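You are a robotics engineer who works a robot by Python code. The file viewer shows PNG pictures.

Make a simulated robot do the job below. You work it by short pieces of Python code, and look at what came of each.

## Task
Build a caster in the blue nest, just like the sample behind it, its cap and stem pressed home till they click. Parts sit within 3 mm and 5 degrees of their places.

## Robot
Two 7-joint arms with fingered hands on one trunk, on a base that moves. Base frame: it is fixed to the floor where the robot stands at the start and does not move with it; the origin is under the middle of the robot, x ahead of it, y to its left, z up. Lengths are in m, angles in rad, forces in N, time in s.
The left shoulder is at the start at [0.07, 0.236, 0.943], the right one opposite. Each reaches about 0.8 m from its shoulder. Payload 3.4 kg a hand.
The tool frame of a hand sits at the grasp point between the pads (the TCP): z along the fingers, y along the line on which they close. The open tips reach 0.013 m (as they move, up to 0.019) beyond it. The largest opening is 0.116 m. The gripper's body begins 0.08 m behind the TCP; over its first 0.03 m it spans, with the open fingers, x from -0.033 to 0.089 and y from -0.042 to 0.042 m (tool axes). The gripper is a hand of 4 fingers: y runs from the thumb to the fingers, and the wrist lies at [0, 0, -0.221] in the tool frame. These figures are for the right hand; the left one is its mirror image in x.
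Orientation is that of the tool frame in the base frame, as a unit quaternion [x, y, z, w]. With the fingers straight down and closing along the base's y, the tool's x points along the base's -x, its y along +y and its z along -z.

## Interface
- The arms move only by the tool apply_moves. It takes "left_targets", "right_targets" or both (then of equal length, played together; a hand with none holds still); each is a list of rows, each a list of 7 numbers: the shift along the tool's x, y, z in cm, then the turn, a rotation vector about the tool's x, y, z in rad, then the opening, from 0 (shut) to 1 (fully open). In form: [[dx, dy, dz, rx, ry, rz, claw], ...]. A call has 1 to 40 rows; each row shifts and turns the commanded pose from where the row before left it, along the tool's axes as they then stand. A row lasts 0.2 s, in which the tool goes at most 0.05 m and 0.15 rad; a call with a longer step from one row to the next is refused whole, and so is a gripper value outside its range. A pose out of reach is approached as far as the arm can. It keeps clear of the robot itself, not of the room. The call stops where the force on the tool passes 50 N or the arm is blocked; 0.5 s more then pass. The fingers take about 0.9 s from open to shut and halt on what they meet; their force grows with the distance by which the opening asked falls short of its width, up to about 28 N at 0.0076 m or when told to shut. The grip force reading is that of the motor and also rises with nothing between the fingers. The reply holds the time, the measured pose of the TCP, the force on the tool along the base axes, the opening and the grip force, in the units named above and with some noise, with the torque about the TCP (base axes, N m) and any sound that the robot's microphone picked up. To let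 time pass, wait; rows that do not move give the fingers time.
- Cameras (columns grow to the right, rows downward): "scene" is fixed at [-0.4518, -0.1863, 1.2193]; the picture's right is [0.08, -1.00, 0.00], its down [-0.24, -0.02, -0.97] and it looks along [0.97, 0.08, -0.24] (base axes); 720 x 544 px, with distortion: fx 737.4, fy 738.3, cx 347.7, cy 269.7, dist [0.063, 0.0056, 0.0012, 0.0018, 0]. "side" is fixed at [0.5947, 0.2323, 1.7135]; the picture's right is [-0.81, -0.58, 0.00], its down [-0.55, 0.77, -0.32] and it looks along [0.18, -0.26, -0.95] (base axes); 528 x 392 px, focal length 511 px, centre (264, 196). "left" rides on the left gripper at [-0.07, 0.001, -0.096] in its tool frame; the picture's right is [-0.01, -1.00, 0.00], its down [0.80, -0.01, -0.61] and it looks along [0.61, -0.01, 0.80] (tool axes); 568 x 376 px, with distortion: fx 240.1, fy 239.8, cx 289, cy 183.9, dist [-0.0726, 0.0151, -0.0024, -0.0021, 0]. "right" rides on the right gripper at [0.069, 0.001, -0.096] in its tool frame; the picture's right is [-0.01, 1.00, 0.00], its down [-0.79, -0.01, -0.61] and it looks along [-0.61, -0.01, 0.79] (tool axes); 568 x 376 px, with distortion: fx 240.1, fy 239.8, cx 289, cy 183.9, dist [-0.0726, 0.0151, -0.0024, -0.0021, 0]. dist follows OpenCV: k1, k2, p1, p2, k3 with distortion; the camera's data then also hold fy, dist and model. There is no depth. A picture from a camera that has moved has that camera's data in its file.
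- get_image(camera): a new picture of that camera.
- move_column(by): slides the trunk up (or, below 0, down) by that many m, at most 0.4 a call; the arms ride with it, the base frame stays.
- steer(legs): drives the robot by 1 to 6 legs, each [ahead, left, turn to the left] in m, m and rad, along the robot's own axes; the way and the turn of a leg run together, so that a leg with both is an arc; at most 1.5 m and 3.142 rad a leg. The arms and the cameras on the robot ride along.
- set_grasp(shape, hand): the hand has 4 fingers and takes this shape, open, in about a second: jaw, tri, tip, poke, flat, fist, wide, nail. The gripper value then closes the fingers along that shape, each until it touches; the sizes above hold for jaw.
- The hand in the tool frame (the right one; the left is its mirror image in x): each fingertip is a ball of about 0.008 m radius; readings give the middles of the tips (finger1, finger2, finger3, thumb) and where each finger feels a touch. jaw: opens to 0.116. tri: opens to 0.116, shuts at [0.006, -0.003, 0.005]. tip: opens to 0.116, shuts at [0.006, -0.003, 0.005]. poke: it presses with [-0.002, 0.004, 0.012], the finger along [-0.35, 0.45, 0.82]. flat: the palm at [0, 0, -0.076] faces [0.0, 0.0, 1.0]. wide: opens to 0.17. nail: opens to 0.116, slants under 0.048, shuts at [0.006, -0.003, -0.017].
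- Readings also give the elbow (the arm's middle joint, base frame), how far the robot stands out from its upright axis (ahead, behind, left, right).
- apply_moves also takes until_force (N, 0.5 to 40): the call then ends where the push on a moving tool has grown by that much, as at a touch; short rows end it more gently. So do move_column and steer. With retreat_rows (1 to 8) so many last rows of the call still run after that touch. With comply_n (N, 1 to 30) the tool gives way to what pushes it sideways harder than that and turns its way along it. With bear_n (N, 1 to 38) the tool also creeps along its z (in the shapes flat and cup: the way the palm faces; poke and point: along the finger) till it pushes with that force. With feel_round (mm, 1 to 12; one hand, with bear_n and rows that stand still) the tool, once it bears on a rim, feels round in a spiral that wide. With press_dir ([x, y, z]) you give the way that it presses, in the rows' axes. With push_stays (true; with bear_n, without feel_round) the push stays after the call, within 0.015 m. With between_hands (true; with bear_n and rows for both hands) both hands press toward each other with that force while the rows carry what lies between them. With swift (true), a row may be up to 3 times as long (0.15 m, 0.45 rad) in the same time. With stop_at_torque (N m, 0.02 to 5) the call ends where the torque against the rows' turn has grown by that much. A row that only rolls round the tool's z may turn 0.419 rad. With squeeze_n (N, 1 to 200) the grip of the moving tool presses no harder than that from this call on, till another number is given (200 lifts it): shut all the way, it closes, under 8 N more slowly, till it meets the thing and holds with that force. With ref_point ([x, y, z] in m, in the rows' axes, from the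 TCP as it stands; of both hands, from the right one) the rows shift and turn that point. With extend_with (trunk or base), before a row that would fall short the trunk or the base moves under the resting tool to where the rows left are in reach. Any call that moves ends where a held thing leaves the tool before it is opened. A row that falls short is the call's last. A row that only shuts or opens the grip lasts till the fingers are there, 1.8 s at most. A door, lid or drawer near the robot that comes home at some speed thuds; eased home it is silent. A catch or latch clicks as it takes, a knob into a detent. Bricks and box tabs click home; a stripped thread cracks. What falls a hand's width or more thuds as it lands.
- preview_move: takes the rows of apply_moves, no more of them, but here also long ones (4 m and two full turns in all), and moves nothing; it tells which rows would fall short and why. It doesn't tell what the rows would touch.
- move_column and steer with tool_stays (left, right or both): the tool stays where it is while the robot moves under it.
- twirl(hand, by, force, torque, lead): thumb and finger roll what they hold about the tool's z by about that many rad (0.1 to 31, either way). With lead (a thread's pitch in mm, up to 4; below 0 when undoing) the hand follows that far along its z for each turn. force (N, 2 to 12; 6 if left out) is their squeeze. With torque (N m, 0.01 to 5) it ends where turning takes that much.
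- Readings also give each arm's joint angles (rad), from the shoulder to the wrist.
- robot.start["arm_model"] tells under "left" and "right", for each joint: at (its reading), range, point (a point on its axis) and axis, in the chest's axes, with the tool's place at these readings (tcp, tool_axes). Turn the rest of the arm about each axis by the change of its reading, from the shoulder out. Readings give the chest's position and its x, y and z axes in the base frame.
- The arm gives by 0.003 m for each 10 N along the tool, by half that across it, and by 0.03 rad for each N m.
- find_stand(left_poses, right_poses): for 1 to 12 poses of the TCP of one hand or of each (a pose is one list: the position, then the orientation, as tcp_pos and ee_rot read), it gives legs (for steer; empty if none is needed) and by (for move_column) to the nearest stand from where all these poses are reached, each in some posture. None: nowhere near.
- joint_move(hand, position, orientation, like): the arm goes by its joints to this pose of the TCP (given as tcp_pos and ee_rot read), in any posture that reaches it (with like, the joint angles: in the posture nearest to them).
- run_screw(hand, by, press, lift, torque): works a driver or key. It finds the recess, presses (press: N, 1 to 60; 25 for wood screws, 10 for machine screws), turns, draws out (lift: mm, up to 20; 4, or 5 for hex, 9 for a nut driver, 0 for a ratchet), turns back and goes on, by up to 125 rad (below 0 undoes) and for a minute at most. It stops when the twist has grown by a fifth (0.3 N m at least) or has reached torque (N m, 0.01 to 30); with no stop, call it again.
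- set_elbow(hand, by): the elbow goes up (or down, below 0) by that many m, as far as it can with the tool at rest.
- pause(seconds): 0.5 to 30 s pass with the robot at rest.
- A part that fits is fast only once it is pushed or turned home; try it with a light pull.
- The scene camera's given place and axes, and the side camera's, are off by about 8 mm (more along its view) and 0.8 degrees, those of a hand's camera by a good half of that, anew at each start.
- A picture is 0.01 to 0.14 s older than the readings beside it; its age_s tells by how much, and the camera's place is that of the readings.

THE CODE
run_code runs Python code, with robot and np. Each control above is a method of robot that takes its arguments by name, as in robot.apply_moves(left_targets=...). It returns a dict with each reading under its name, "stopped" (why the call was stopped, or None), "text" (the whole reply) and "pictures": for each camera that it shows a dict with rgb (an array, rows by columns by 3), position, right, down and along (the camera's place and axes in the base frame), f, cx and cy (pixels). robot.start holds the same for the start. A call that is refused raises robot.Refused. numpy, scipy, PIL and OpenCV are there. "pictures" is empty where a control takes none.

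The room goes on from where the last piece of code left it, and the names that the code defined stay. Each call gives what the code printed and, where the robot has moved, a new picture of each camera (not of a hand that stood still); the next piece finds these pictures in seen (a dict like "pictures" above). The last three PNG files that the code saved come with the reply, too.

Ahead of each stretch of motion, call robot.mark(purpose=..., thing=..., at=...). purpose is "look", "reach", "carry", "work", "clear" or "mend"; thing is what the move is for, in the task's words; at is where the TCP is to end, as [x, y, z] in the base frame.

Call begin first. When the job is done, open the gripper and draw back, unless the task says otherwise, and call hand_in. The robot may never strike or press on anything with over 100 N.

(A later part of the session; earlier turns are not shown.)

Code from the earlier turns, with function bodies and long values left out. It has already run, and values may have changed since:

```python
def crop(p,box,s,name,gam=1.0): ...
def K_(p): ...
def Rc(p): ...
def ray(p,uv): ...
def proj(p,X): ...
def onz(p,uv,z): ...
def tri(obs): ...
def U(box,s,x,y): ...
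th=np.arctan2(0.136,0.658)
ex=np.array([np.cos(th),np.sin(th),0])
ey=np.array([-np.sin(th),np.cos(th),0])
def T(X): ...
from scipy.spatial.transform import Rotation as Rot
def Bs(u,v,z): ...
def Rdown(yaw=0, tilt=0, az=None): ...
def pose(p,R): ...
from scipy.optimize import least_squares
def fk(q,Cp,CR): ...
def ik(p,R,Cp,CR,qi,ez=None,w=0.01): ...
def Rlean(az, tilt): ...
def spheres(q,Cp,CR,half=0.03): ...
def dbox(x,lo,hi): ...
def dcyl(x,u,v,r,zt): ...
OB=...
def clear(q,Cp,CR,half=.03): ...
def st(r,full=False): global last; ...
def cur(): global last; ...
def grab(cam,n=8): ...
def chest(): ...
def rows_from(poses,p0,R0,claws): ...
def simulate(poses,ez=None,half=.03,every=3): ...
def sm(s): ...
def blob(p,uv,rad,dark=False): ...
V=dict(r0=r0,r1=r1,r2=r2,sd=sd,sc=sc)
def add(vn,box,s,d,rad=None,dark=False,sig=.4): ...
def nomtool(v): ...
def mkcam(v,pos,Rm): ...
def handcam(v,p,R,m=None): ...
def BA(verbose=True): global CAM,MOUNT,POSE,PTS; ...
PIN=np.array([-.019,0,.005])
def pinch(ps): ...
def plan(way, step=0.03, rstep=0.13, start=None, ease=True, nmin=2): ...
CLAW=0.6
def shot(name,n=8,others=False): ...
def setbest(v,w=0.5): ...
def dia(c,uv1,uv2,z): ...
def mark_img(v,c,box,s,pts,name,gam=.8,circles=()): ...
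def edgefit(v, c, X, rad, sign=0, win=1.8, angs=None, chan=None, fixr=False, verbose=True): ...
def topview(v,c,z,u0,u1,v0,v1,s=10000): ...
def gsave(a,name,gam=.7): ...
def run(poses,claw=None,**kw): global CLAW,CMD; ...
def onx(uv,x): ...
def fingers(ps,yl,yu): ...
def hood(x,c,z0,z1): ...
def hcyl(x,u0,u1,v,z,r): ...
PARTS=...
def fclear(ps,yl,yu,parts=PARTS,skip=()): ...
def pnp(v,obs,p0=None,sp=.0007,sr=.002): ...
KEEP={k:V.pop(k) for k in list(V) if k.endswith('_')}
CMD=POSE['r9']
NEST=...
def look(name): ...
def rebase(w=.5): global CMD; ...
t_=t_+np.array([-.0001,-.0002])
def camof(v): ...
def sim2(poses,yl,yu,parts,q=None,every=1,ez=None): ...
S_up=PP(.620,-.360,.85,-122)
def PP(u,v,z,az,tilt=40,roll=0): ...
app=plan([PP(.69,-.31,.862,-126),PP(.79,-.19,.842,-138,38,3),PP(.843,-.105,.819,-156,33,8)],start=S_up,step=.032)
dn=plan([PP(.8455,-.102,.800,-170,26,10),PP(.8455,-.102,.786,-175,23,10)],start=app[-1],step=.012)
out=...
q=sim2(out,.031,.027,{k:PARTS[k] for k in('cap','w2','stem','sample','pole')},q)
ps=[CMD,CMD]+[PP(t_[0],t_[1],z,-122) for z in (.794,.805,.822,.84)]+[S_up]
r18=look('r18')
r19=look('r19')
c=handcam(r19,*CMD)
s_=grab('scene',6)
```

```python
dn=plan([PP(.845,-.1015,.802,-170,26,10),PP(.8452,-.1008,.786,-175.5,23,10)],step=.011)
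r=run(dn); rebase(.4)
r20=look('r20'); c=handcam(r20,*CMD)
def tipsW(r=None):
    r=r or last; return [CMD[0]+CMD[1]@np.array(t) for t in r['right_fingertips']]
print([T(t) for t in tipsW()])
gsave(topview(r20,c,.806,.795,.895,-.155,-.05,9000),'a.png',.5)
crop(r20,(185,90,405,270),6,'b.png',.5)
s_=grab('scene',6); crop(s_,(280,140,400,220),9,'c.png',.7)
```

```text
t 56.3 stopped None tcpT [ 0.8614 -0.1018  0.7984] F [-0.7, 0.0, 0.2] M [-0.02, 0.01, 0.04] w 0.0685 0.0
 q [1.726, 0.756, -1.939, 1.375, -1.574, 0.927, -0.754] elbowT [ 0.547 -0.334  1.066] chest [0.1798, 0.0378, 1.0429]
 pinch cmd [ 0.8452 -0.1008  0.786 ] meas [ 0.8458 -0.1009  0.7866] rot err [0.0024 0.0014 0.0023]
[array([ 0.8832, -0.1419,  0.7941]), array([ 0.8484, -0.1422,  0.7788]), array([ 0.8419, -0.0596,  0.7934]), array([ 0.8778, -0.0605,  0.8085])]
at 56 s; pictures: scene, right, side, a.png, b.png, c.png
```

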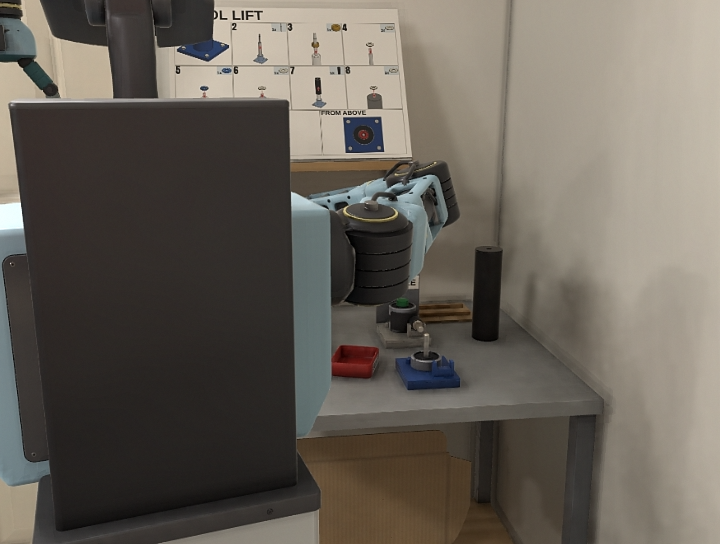

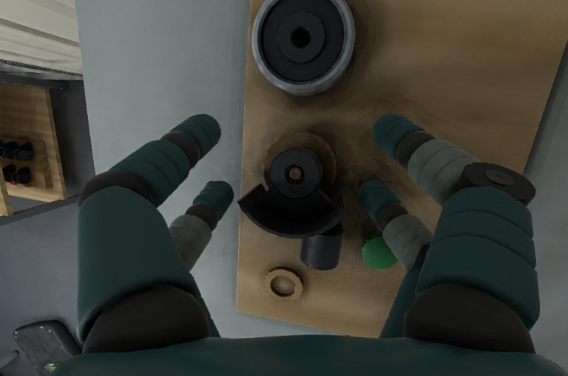

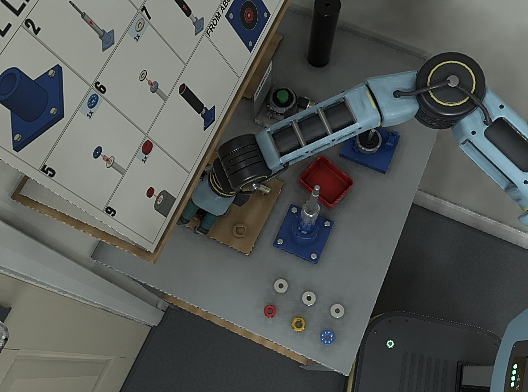

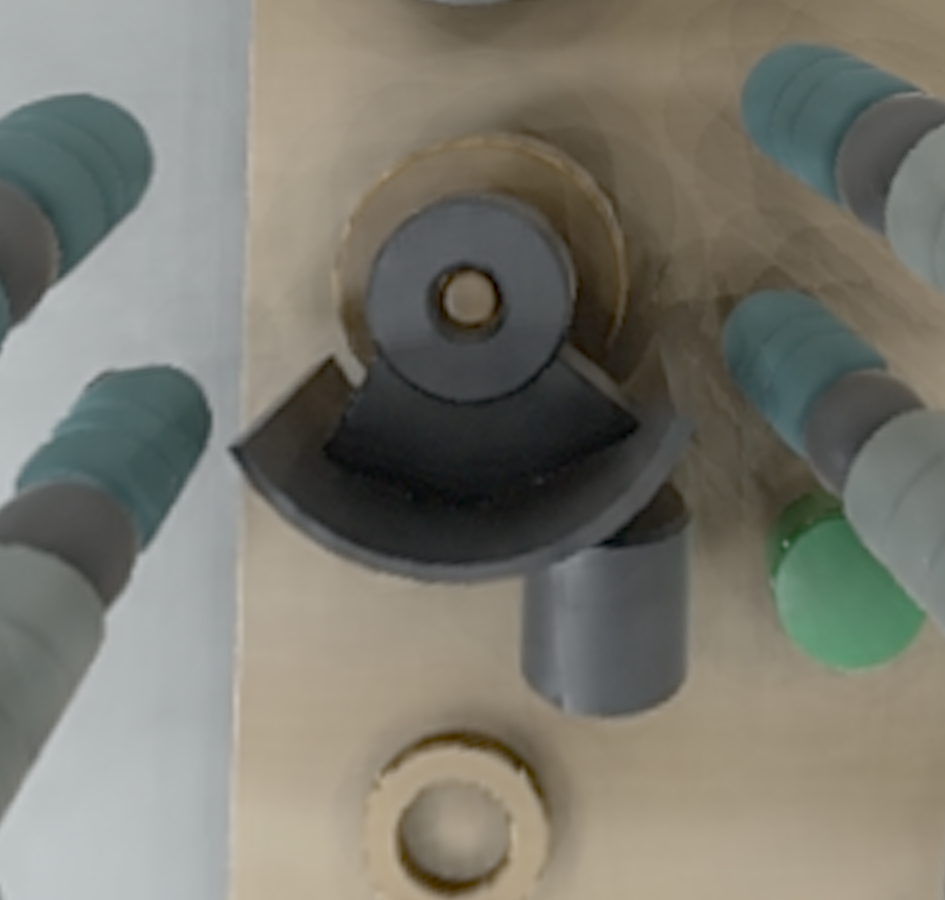

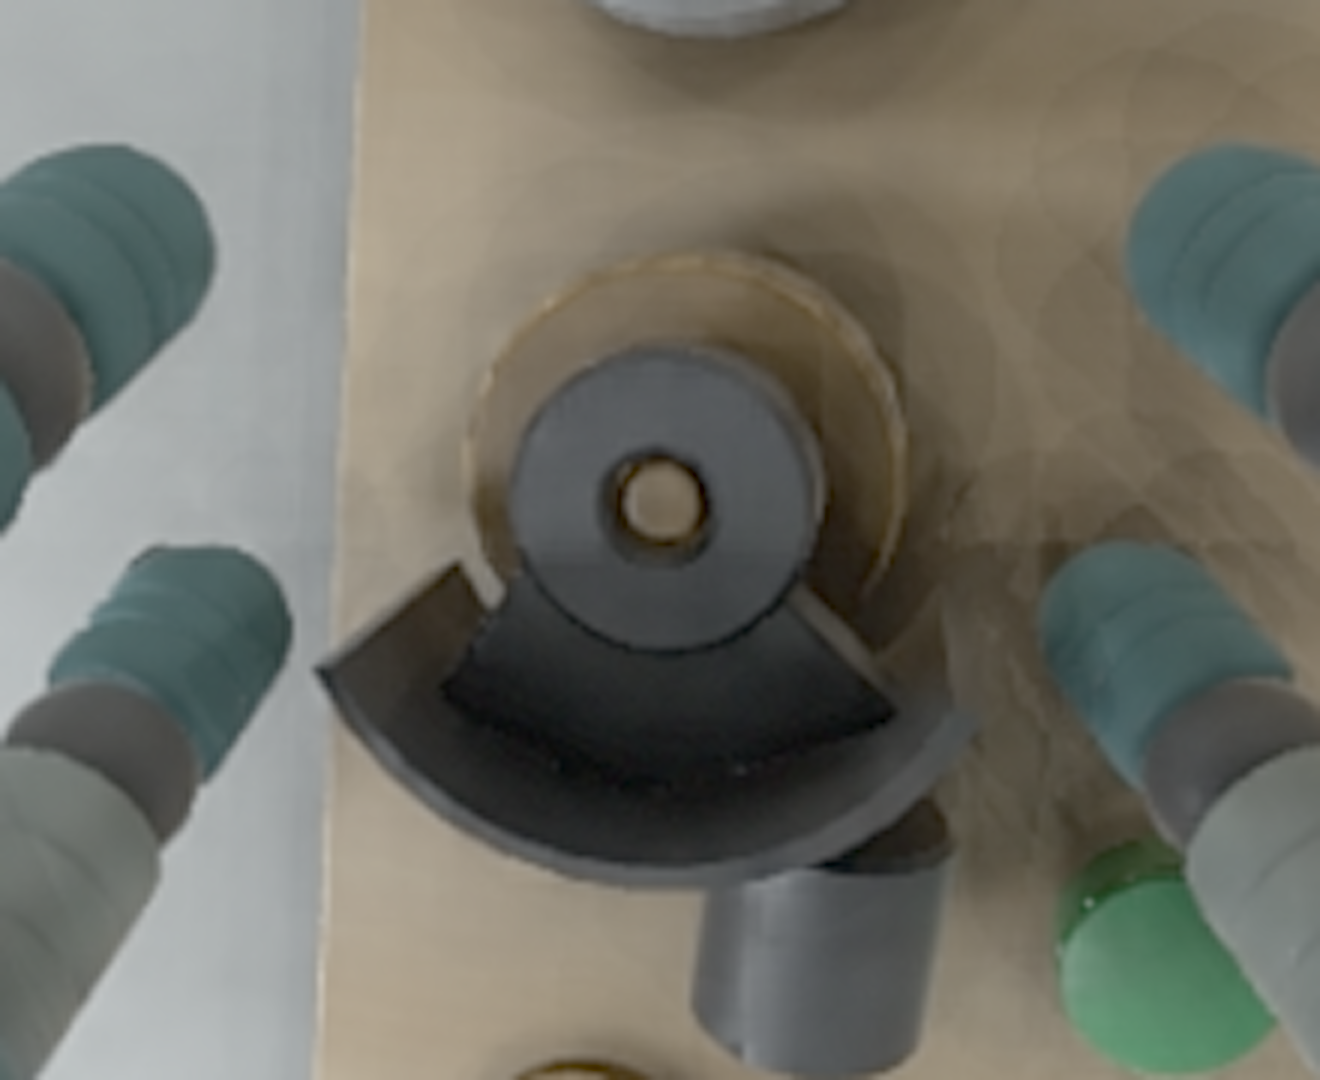

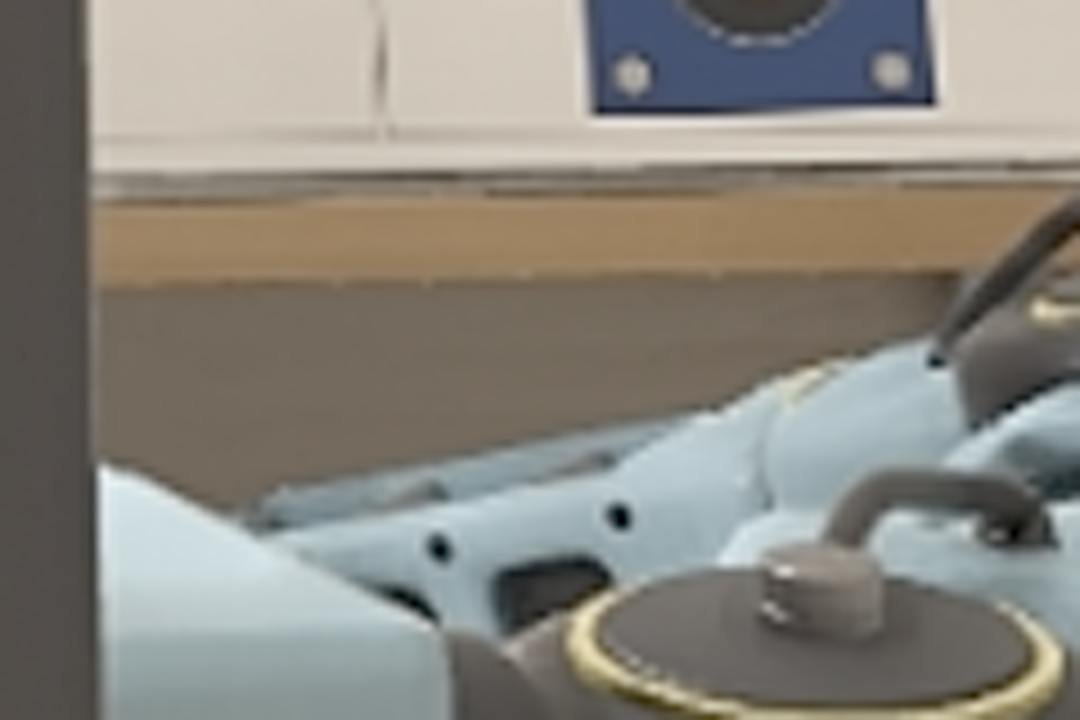

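```python
r=run([CMD],0.31,squeeze_n=6); print(r['right_fingertips'])
r21=look('r21'); c=handcam(r21,*CMD)
crop(r21,(185,90,405,270),6,'b.png',.5)
```

```text
t 61.4 stopped None tcpT [ 0.8616 -0.1017  0.7984] F [0.3, -0.1, -0.5] M [-0.02, 0.02, -0.01] w 0.0437 5.8
 q [1.726, 0.756, -1.941, 1.375, -1.574, 0.925, -0.754] elbowT [ 0.547 -0.334  1.066] chest [0.1797, 0.0378, 1.0429]
 pinch cmd [ 0.8454 -0.1008  0.7862] meas [ 0.8459 -0.1009  0.7865] rot err [ 0.0016 -0.0017  0.0033]
  right_mean force [0.02, -0.05, -0.06]
  right_touch [None, [-0.0188, 0.0276, 0.0051], [-0.017, -0.0271, 0.0054], None]
[[0.0187, 0.0243, 0.0025], [-0.0189, 0.0326, 0.0056], [-0.0189, -0.0333, 0.0052], [0.0188, -0.0282, 0.0035]]
at 62 s; pictures: scene, right, side, b.png
```

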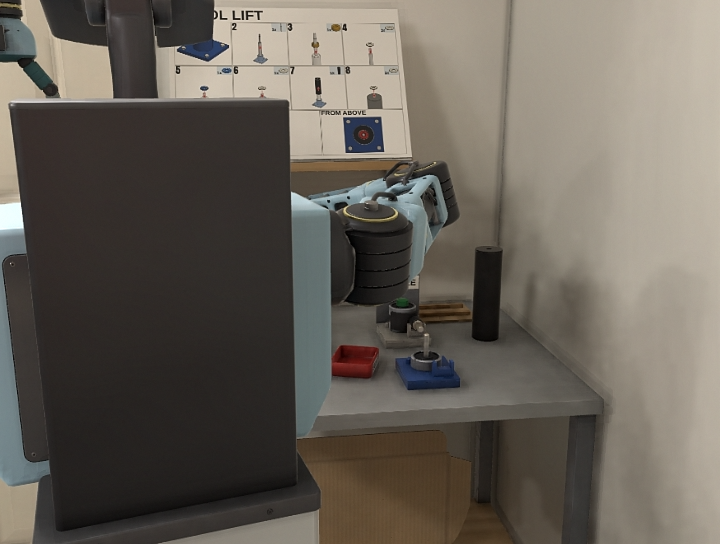

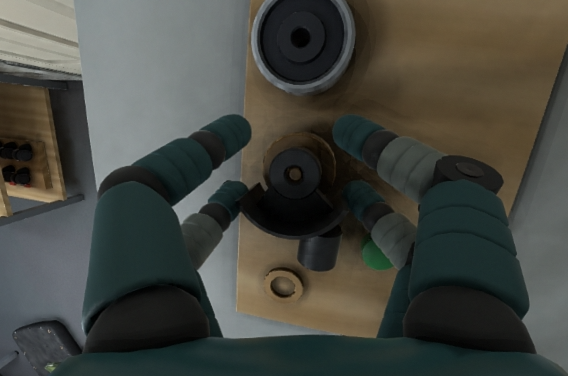

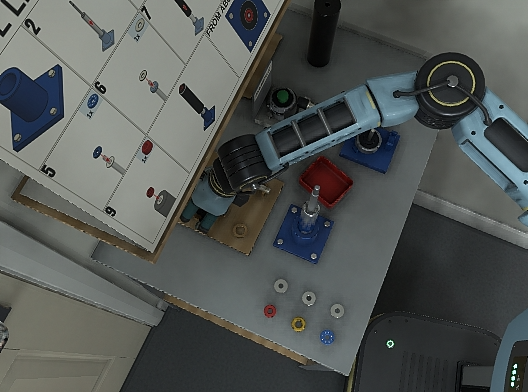

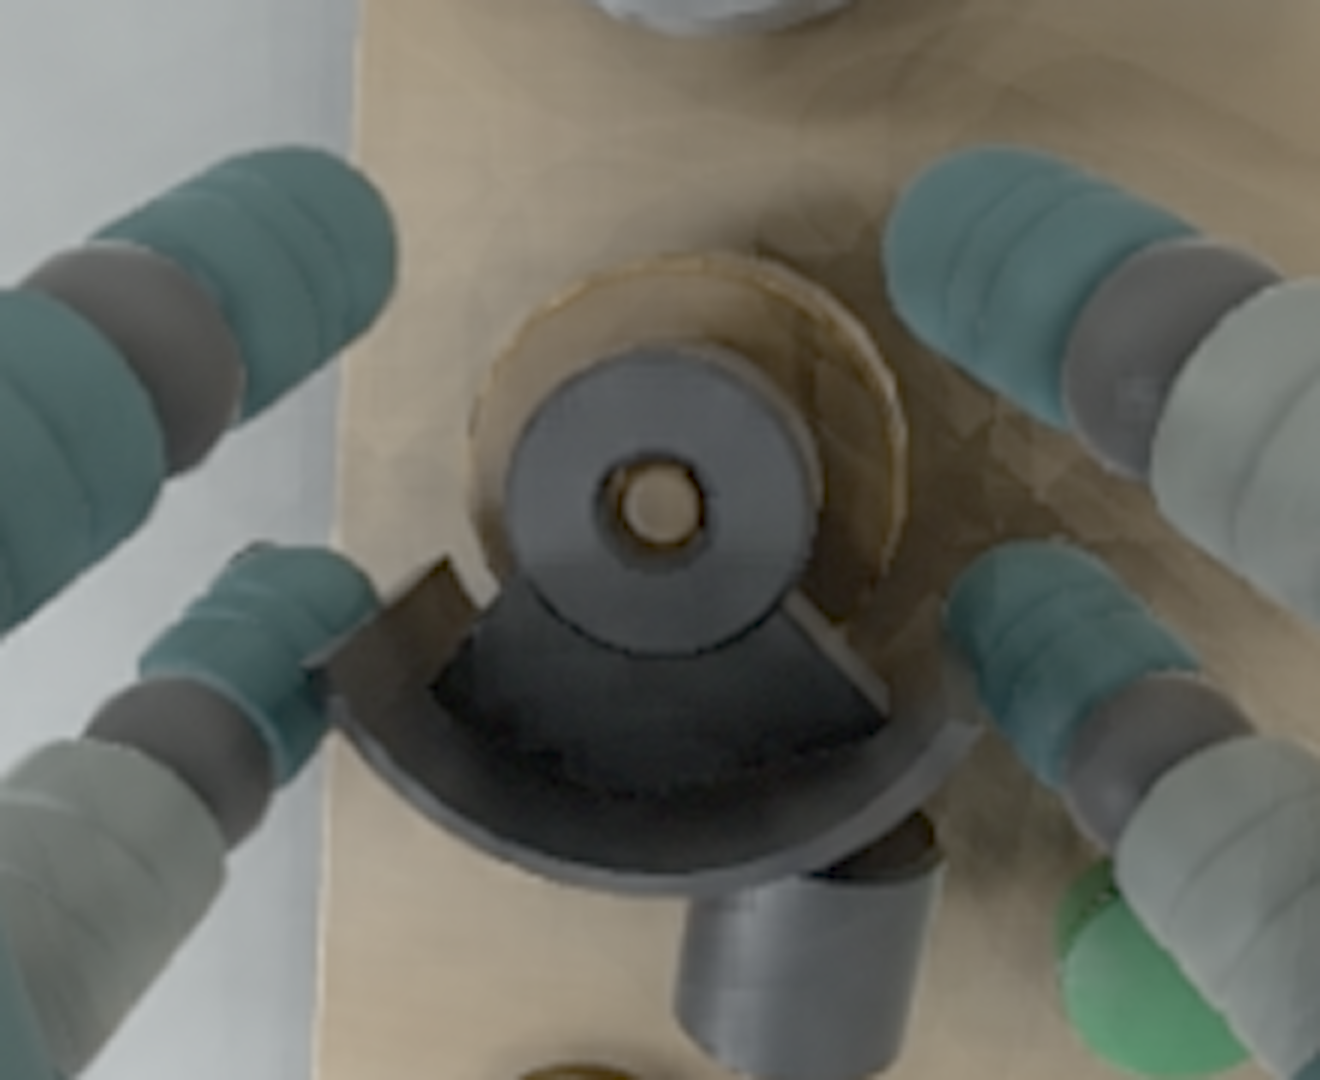

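```python
robot.mark(purpose='carry',thing='body',at=[float(x) for x in PP(.606,-.362,.796,-173,23,10)[0]])
P0=pinch(CMD)
ps=[PP(P0[0],P0[1],z,-175.5,23,10) for z in (.789,.793,.797)]
ps+=plan([PP(.840,-.104,.801,-175.5,23,10),PP(.837,-.125,.803,-175.5,23,10)],start=ps[-1],step=.012,ease=False)
r=run(ps); print(r['right_fingertips'])
r22=look('r22'); c=handcam(r22,*CMD)
crop(r22,(185,90,405,280),6,'b.png',.5)
```

```text
t 63.5 stopped None tcpT [ 0.8526 -0.1262  0.8151] F [0.5, 0.5, -0.8] M [0.01, 0.0, 0.01] w 0.0435 6.0
 q [1.765, 0.846, -1.929, 1.449, -1.573, 0.962, -0.778] elbowT [ 0.533 -0.357  1.073] chest [0.1797, 0.0374, 1.0429]
 pinch cmd [ 0.837 -0.125  0.803] meas [ 0.837  -0.1253  0.8032] rot err [ 0.0045 -0.0009  0.0046]
  right_touch [None, [-0.0187, 0.0276, 0.0048], [-0.0173, -0.0263, 0.0046], None]
[[0.0187, 0.0243, 0.0025], [-0.0189, 0.0326, 0.0056], [-0.0189, -0.0333, 0.0052], [0.0188, -0.0282, 0.0035]]
at 64 s; pictures: scene, right, side, b.png
```

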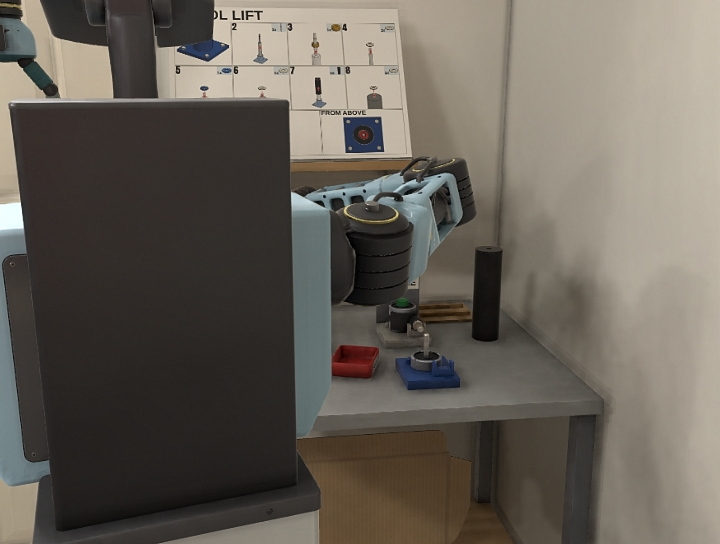

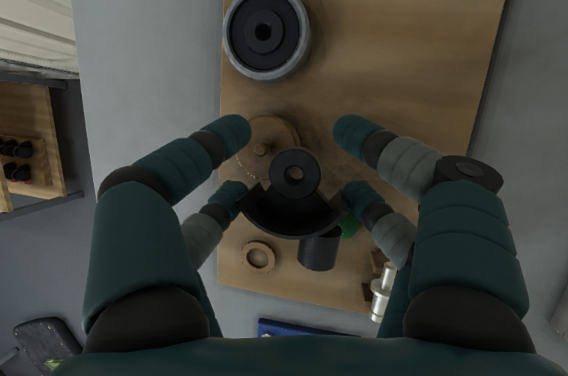

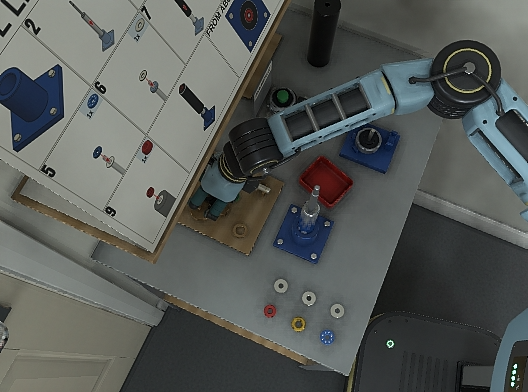

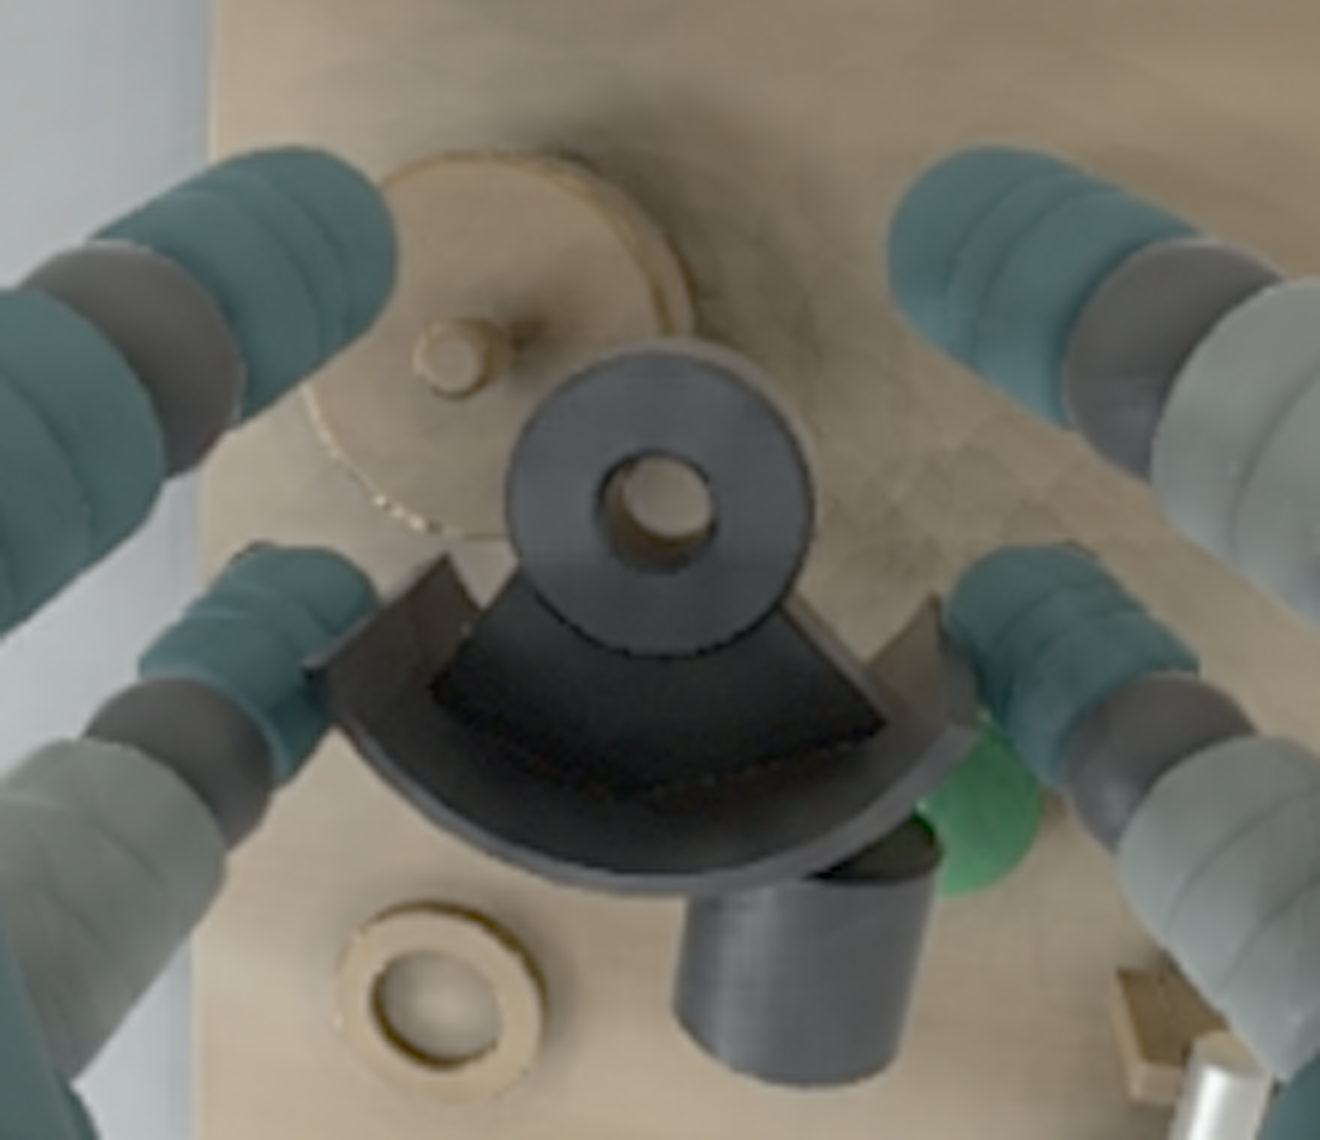

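```python
Bb=(185,90); c20=handcam(r20,*r20['cmd'])
HLt=onz(c20,U(Bb,6,316,668),.806); HRt=onz(c20,U(Bb,6,980,718),.806); HUB=onz(c20,U(Bb,6,660,507),.796)
def below(X,uv):
    zz=np.linspace(.76,.79,61); e=[np.linalg.norm(proj(c20,[X[0],X[1],z])[0]-uv) for z in zz]; print('z',zz[np.argmin(e)],min(e)); return zz[np.argmin(e)]
zb=np.mean([below(HLt,U(Bb,6,458,560)),below(HRt,U(Bb,6,943,583))])
HLb=onz(c20,U(Bb,6,458,560),zb); HRb=onz(c20,U(Bb,6,943,583),zb)
SK=onz(c20,U(Bb,6,806,1030),.791)
print([T(x) for x in (HLt,HRt,HUB,HLb,HRb,SK)])
MB=np.array([HLt,HRt,HUB,HLb,HRb])-HUB
def bodypose(c,uvs,X0,sg=None):
    def f(x): return np.r_[(proj(c,X0+x[:3]+MB@Rot.from_rotvec(x[3:]).as_matrix().T)-uvs).ravel()/.4,x[2]/.001,x[3:5]/.03]
    s=least_squares(f,np.zeros(6),x_scale=.001); print('res',np.round(s.fun[:10]*.4,1)); return X0+s.x[:3],s.x[3:]
uvs=np.array([U(Bb,6,*p) for p in [(303,665),(982,728),(657,511),(444,553),(936,594)]])
Pw=CMD[0]+CMD[1]@PIN
Xh,rv=bodypose(c,uvs,HUB+(Pw-Bs(*P0))); print(T(Xh),'rel pinch',T(Xh-Pw),'rot deg (table axes)',np.degrees(T(rv)))
```

```text
z 0.7685 1.0832645470989022
z 0.7665 2.6421842254566497
[array([ 0.8453, -0.0755,  0.806 ]), array([ 0.8483, -0.1271,  0.806 ]), array([ 0.8592, -0.1007,  0.796 ]), array([ 0.8445, -0.0757,  0.7675]), array([ 0.8481, -0.1256,  0.7675]), array([ 0.8104, -0.1175,  0.791 ])]
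res [ 0.2 -0.1 -0.4  0.4  0.3 -0.4  0.1  0.5 -0.2 -0.4]
[ 0.851  -0.125   0.8145] rel pinch [0.014  0.     0.0115] rot deg (table axes) [ 1.0141  0.2543 -1.7728]
at 64 s; pictures: none, as the robot has not moved
```

```python
out=plan([PP(.835,-.195,.805,-175,23,10),PP(.79,-.238,.819,-175,23,10),PP(.73,-.28,.845,-174,23,9.5),PP(.655,-.335,.863,-173,23,9),PP(.612,-.359,.857,-172.1,23,9),PP(.6043,-.362,.843,-172.1,23,9)],step=.028)
q=sim2(out,.033,.026,{k:PARTS[k] for k in('cap','w2','stem','sample','pole')},every=2)
print([np.round(pinch(p),3) for p in out[-4:]])
print(robot.preview_move(right_targets=rows_from(out+[PP(.6043,-.362,.795,-172.1,23,9)],*CMD,[CLAW]*(len(out)+1)))['text'])
```

```text
0 [ 0.837 -0.142  0.803] [ 1.8  0.9 -1.9  1.4 -1.6  1.  -0.8] 0.0 el [ 0.53 -0.36  1.07] {'shelf': (0.017, 'wrist')} {}
2 [ 0.836 -0.181  0.804] [ 1.8  1.  -1.9  1.5 -1.5  1.  -0.9] 0.0 el [ 0.51 -0.39  1.07] {'shelf': (0.017, 'wrist')} {}
4 [ 0.817 -0.219  0.811] [ 1.8  1.1 -1.9  1.5 -1.5  1.  -1. ] 0.0 el [ 0.49 -0.41  1.07] {'shelf': (0.021, 'wrist'), 'sample': (0.039, 'knuckle')} {}
6 [ 0.772 -0.251  0.827] [ 1.9  1.3 -1.9  1.8 -1.6  1.1 -1. ] 0.0 el [ 0.44 -0.45  1.06] {} {}
8 [ 0.728 -0.282  0.846] [ 1.9  1.5 -1.9  1.9 -1.6  1.2 -1. ] 0.0 el [ 0.4  -0.47  1.05] {} {}
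10 [ 0.685 -0.314  0.859] [ 2.   1.7 -1.8  2.  -1.6  1.3 -1.1] 0.0 el [ 0.35 -0.49  1.03] {} {}
12 [ 0.644 -0.342  0.863] [ 2.   1.9 -1.8  2.1 -1.6  1.4 -1.2] 0.0 el [ 0.3  -0.49  1.01] {} {}
14 [ 0.611 -0.359  0.856] [ 2.   2.1 -1.8  2.2 -1.6  1.4 -1.3] 0.0 el [ 0.26 -0.48  1.  ] {} {}
15 [ 0.604 -0.362  0.843] [ 2.   2.1 -1.8  2.2 -1.6  1.4 -1.3] 0.0 el [ 0.25 -0.48  0.99] {} {}
[array([ 0.644, -0.342,  0.863]), array([ 0.624, -0.353,  0.86 ]), array([ 0.611, -0.359,  0.856]), array([ 0.604, -0.362,  0.843])]
every row is in reach
right fingertips at the last pose, as now bent (base frame): [[0.705, -0.245, 0.807], [0.675, -0.262, 0.789], [0.654, -0.201, 0.799], [0.689, -0.196, 0.814]]
at 66 s; pictures: scene, side
```

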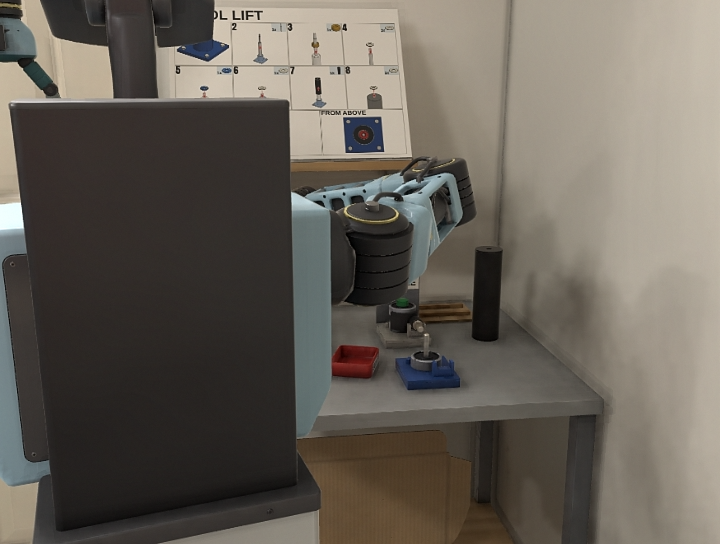

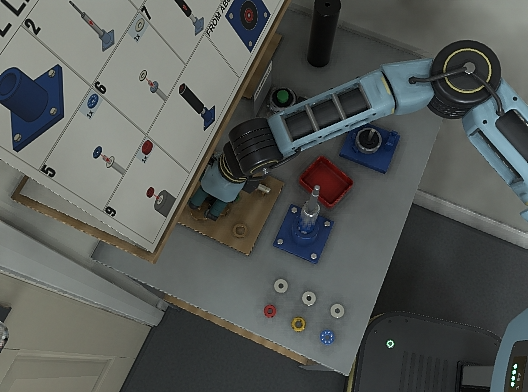

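```python
r=run(out); rebase(.4)
r23=shot('r23',5); KEEP['r23']=V.pop('r23'); c=handcam(r23,*CMD)
crop(r23,(185,90,405,280),6,'b.png',.5)
crop(r23,(270,148,322,200),18,'a.png',.5)
```

```text
t 71.7 stopped None tcpT [ 0.6185 -0.3597  0.8541] F [-0.1, -0.3, -0.6] M [0.01, 0.02, 0.04] w 0.0435 5.8
 q [2.037, 2.119, -1.831, 2.246, -1.613, 1.401, -1.319] elbowT [ 0.25  -0.478  0.981] chest [0.1787, 0.0372, 1.0409]
 pinch cmd [ 0.6043 -0.362   0.843 ] meas [ 0.6029 -0.36    0.8422] rot err [ 0.0012 -0.0024  0.0006]
  right_touch [None, [-0.0183, 0.0272, 0.0051], [-0.0166, -0.0261, 0.005], None]
at 72 s; pictures: scene, right, side, b.png, a.png
```

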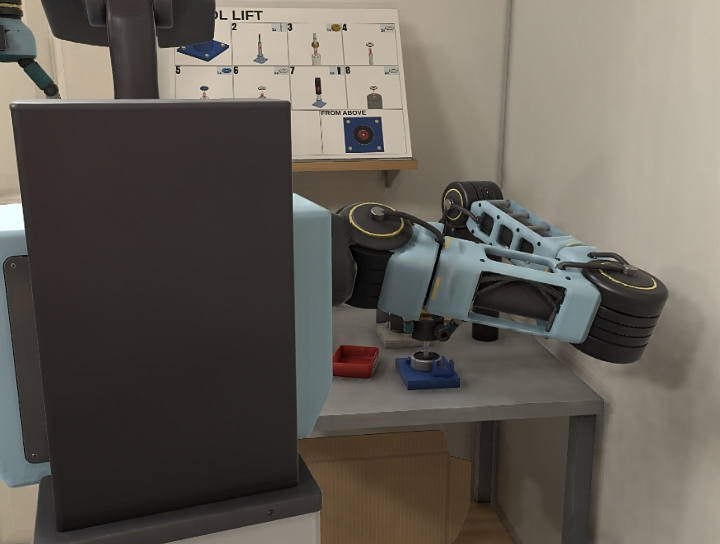

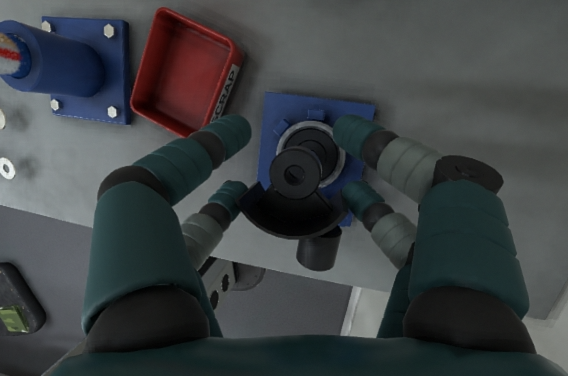

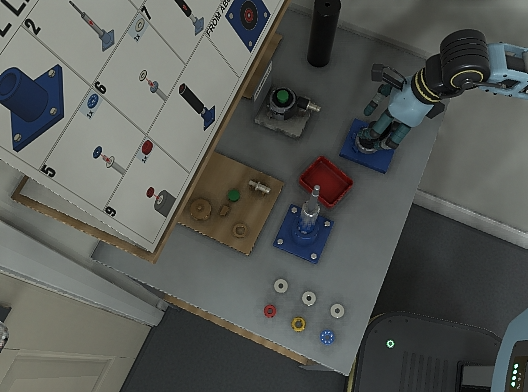

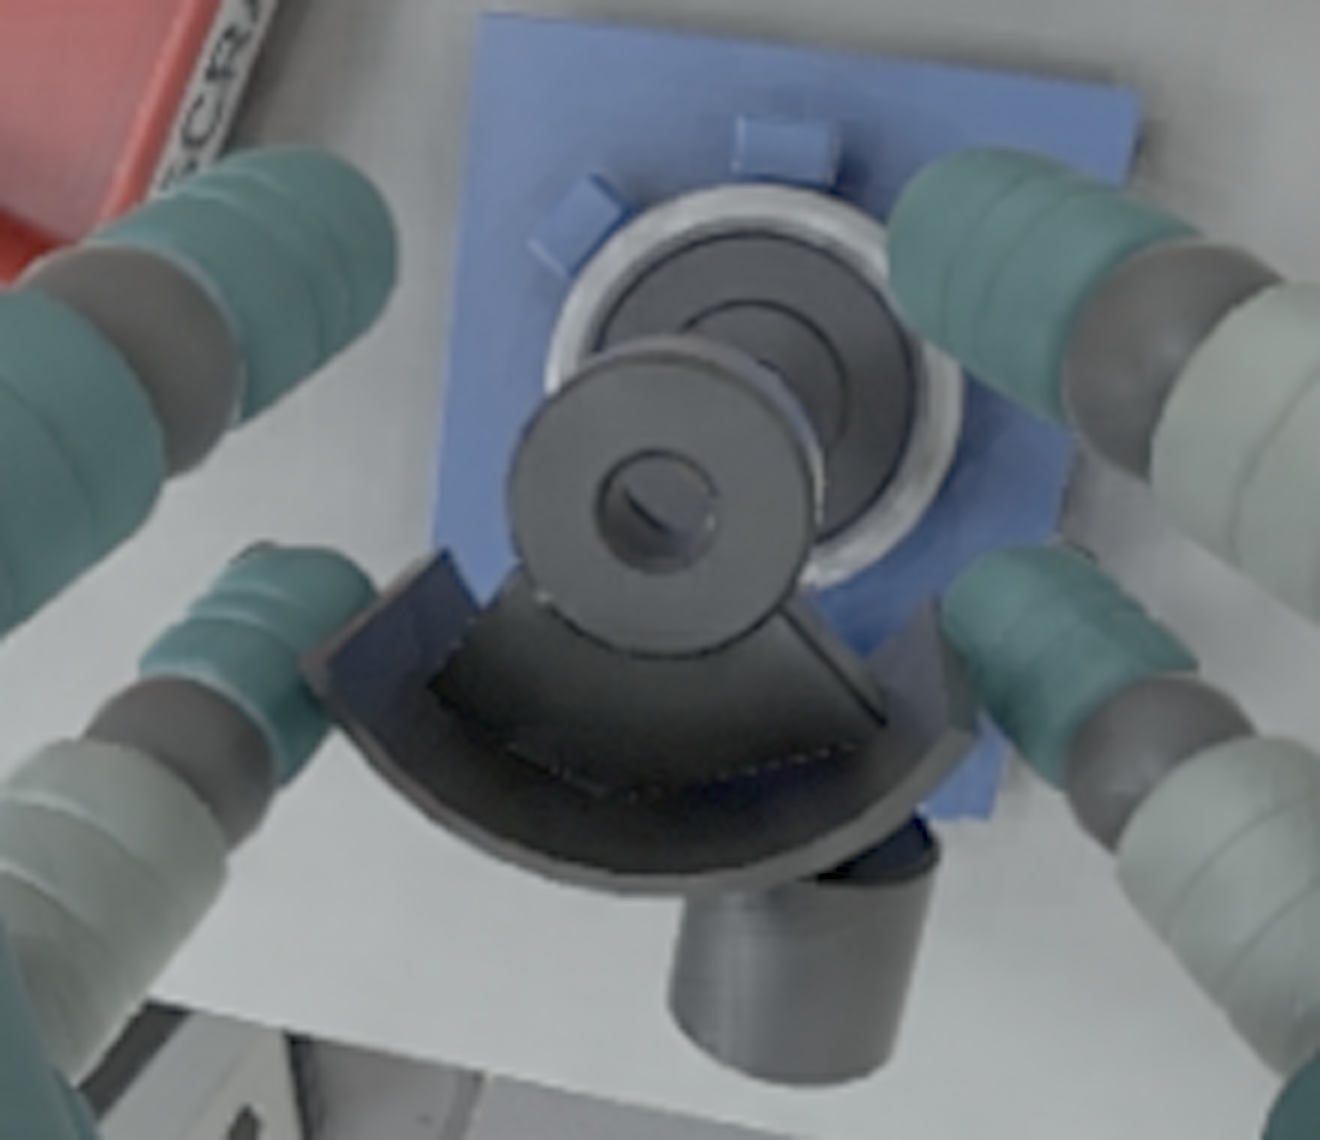

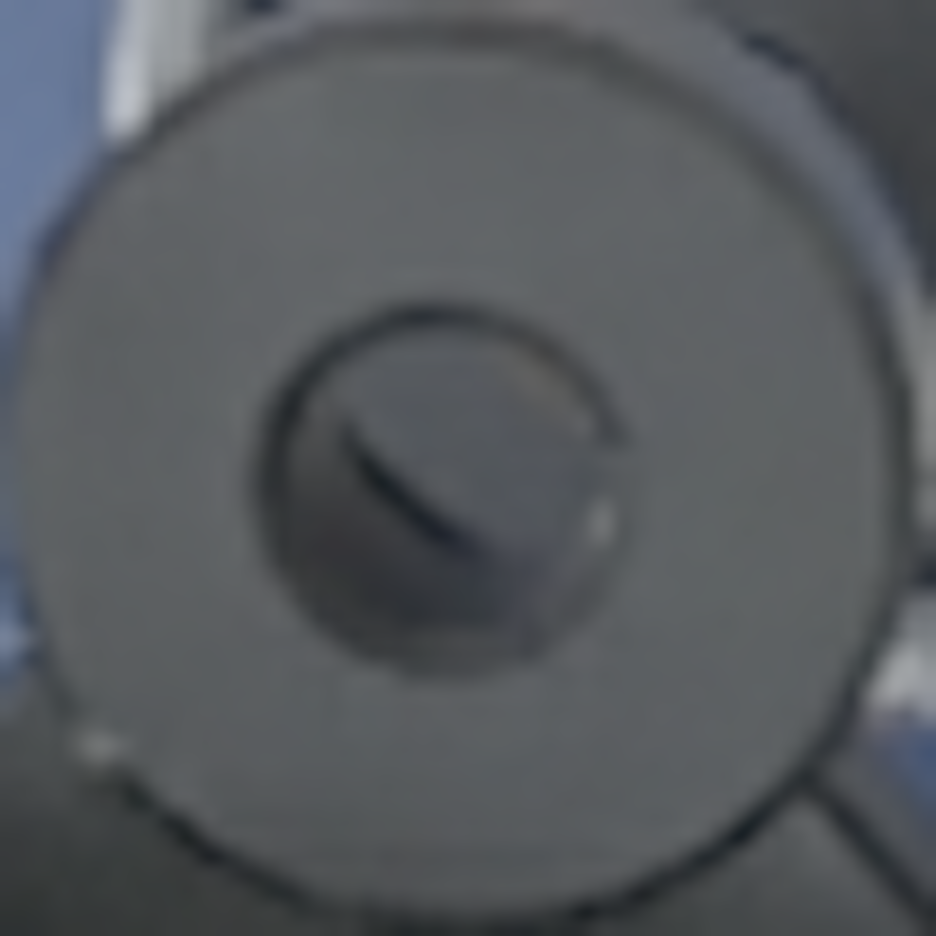

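```python
c18=handcam(r18,*r18['cmd']); B18=(194,100)
nBL=onz(c18,U(B18,5,570,151),.776); nBR=onz(c18,U(B18,5,834,557),.776); nFR=onz(c18,U(B18,5,352,871),.776)
WC=onz(c18,U(B18,5,501,492),.794); AT=onz(c18,U(B18,5,504,496),.829)
print([T(x) for x in (nBL,nBR,nFR,WC,AT)])
def ringfit(v,c,X,rad,angs,win=2.):
    from scipy.ndimage import map_coordinates
    g=v['f32'].mean(2); X=np.array(X,float)
    for it in range(2):
        uv=proj(c,X+rad*(np.cos(angs)[:,None]*ex+np.sin(angs)[:,None]*ey)); uv2=proj(c,X+(rad+.001)*(np.cos(angs)[:,None]*ex+np.sin(angs)[:,None]*ey))
        n=uv2-uv; n/=np.linalg.norm(n,axis=1)[:,None]; ss=np.linspace(-win,win,61)
        pr=map_coordinates(g,[uv[:,1,None]+n[:,1,None]*ss,uv[:,0,None]+n[:,0,None]*ss],order=3)
        E=np.array([onz(c,uv[i]+n[i]*ss[np.argmin(pr[i])],X[2])[:2] for i in range(len(angs))])
        s=least_squares(lambda x:(np.linalg.norm(E-x[:2],axis=1)-x[2])/.0002,[X[0],X[1],rad],loss='soft_l1',x_scale=.001); X[:2]=s.x[:2]; rad=s.x[2]
    print('ring',T(X),round(rad,5),round(np.std(s.fun)*.2,2)); return X,rad
WC,rr=ringfit(r18,c18,WC,.0195,np.linspace(0,6.28,40))
print('now BL,BR',T(onz(c,U(Bb,6,481,15),.776)),T(onz(c,U(Bb,6,1142,94),.776)))
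W23,_=ringfit(r23,c,WC,rr,np.radians(np.linspace(-115,60,30)),3)
uvs=np.array([U(Bb,6,*p) for p in [(303,664),(981,730),(657,511),(443,548),(934,593)]])
Pw=CMD[0]+CMD[1]@PIN
Xh,rv=bodypose(c,uvs,Pw+Bs(.014,.0008,.0105)); print('hub',T(Xh),'pinch',T(Pw),np.degrees(T(rv)))
A23=AT+(W23-WC)+[0,0,.002]
mark_img(r23,c,(270,148,322,200),18,[A23,Xh-[0,0,.012]],'a.png',.5,circles=[(A23,.0028),(A23-[0,0,.0015],.004),(Xh-[0,0,.012],.0046,(0,255,255))])
print('axle',T(A23))
```

```text
[array([ 0.6597, -0.3192,  0.776 ]), array([ 0.6603, -0.4019,  0.776 ]), array([ 0.5629, -0.4031,  0.776 ]), array([ 0.6183, -0.3618,  0.794 ]), array([ 0.6183, -0.3617,  0.829 ])]
ring [ 0.6181 -0.3616  0.794 ] 0.01915 0.09
now BL,BR [ 0.6596 -0.3201  0.776 ] [ 0.6604 -0.4033  0.776 ]
ring [ 0.6186 -0.3623  0.794 ] 0.01914 0.07
res [ 0.1 -0.2 -0.3  0.5  0.3 -0.4 -0.   0.6 -0.1 -0.5]
hub [ 0.6177 -0.3602  0.8542] pinch [ 0.6037 -0.3612  0.8427] [ 0.2752 -0.3908  1.2287]
axle [ 0.6189 -0.3624  0.831 ]
at 72 s; pictures: a.png
```

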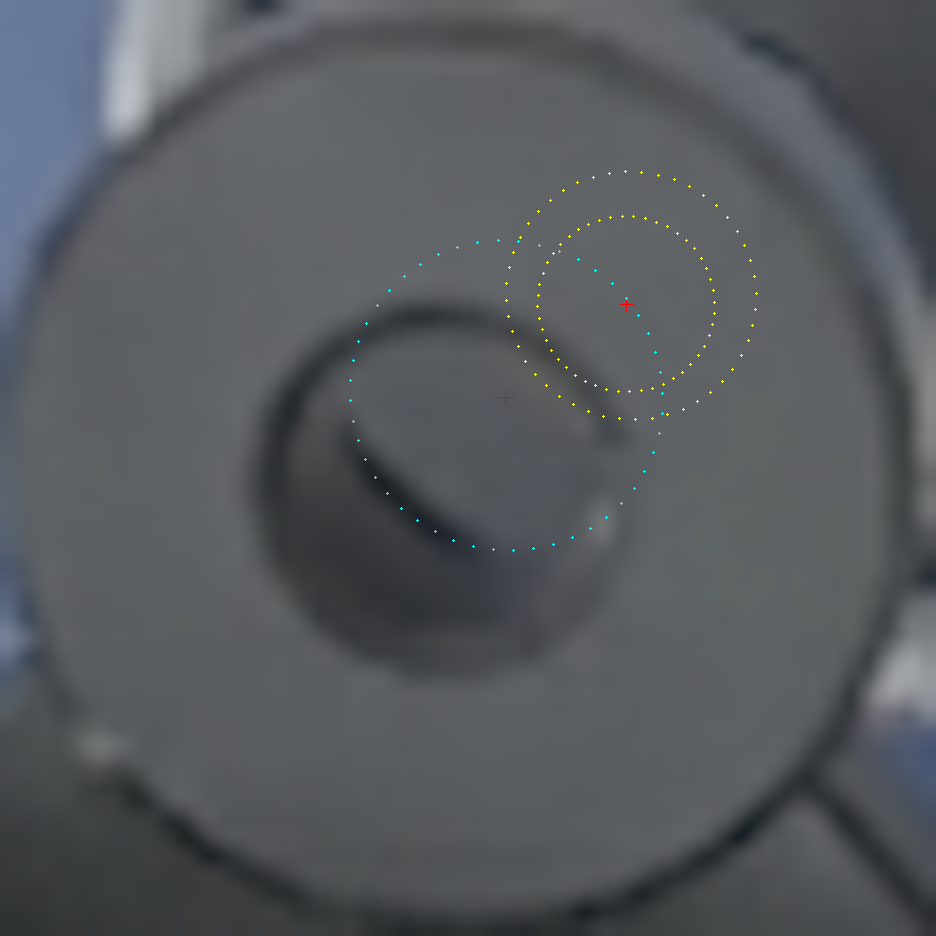

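```python
t_=T(Pw)[:2]+(T(A23)-T(Xh))[:2]+np.array([0,-.0001])
r=run([PP(t_[0],t_[1],z,-171.6,23,9) for z in (.840,.837,.834,.832)],until_force=1.5)
r24=shot('r24',5); KEEP['r24']=V.pop('r24'); c=handcam(r24,*CMD); Pw=CMD[0]+CMD[1]@PIN
W24,_=ringfit(r24,c,W23,rr,np.radians(np.linspace(-115,60,30)),3)
Xh2=Xh+(Pw-(r23['cmd'][0]*.6+r23['tcp'][0]*.4+r23['cmd'][1]@PIN))
A24=AT+(W24-WC)+[0,0,.002]; print('axle',T(A24),'hub',T(Xh2))
mark_img(r24,c,(270,148,322,200),18,[A24,Xh2-[0,0,.009]],'a.png',.5,circles=[(A24,.0028),(A24-[0,0,.0015],.004),(Xh2-[0,0,.009],.0046,(0,255,255))])
```

```text
t 75.3 stopped None tcpT [ 0.6219 -0.3629  0.8423] F [0.8, -0.2, 0.6] M [-0.04, -0.01, -0.01] w 0.0434 6.0
 q [2.019, 2.122, -1.855, 2.236, -1.628, 1.367, -1.333] elbowT [ 0.249 -0.48   0.981] chest [0.1786, 0.0372, 1.0409]
 pinch cmd [ 0.6049 -0.3635  0.832 ] meas [ 0.6063 -0.3632  0.8304] rot err [-0.0014 -0.001  -0.0063]
  right_touch [None, [-0.0204, 0.0267, 0.006], [-0.0156, -0.0265, 0.005], None]
ring [ 0.6183 -0.3621  0.794 ] 0.01926 0.07
axle [ 0.6185 -0.3621  0.831 ] hub [ 0.6192 -0.363   0.8438]
at 76 s; pictures: scene, right, side, a.png
```

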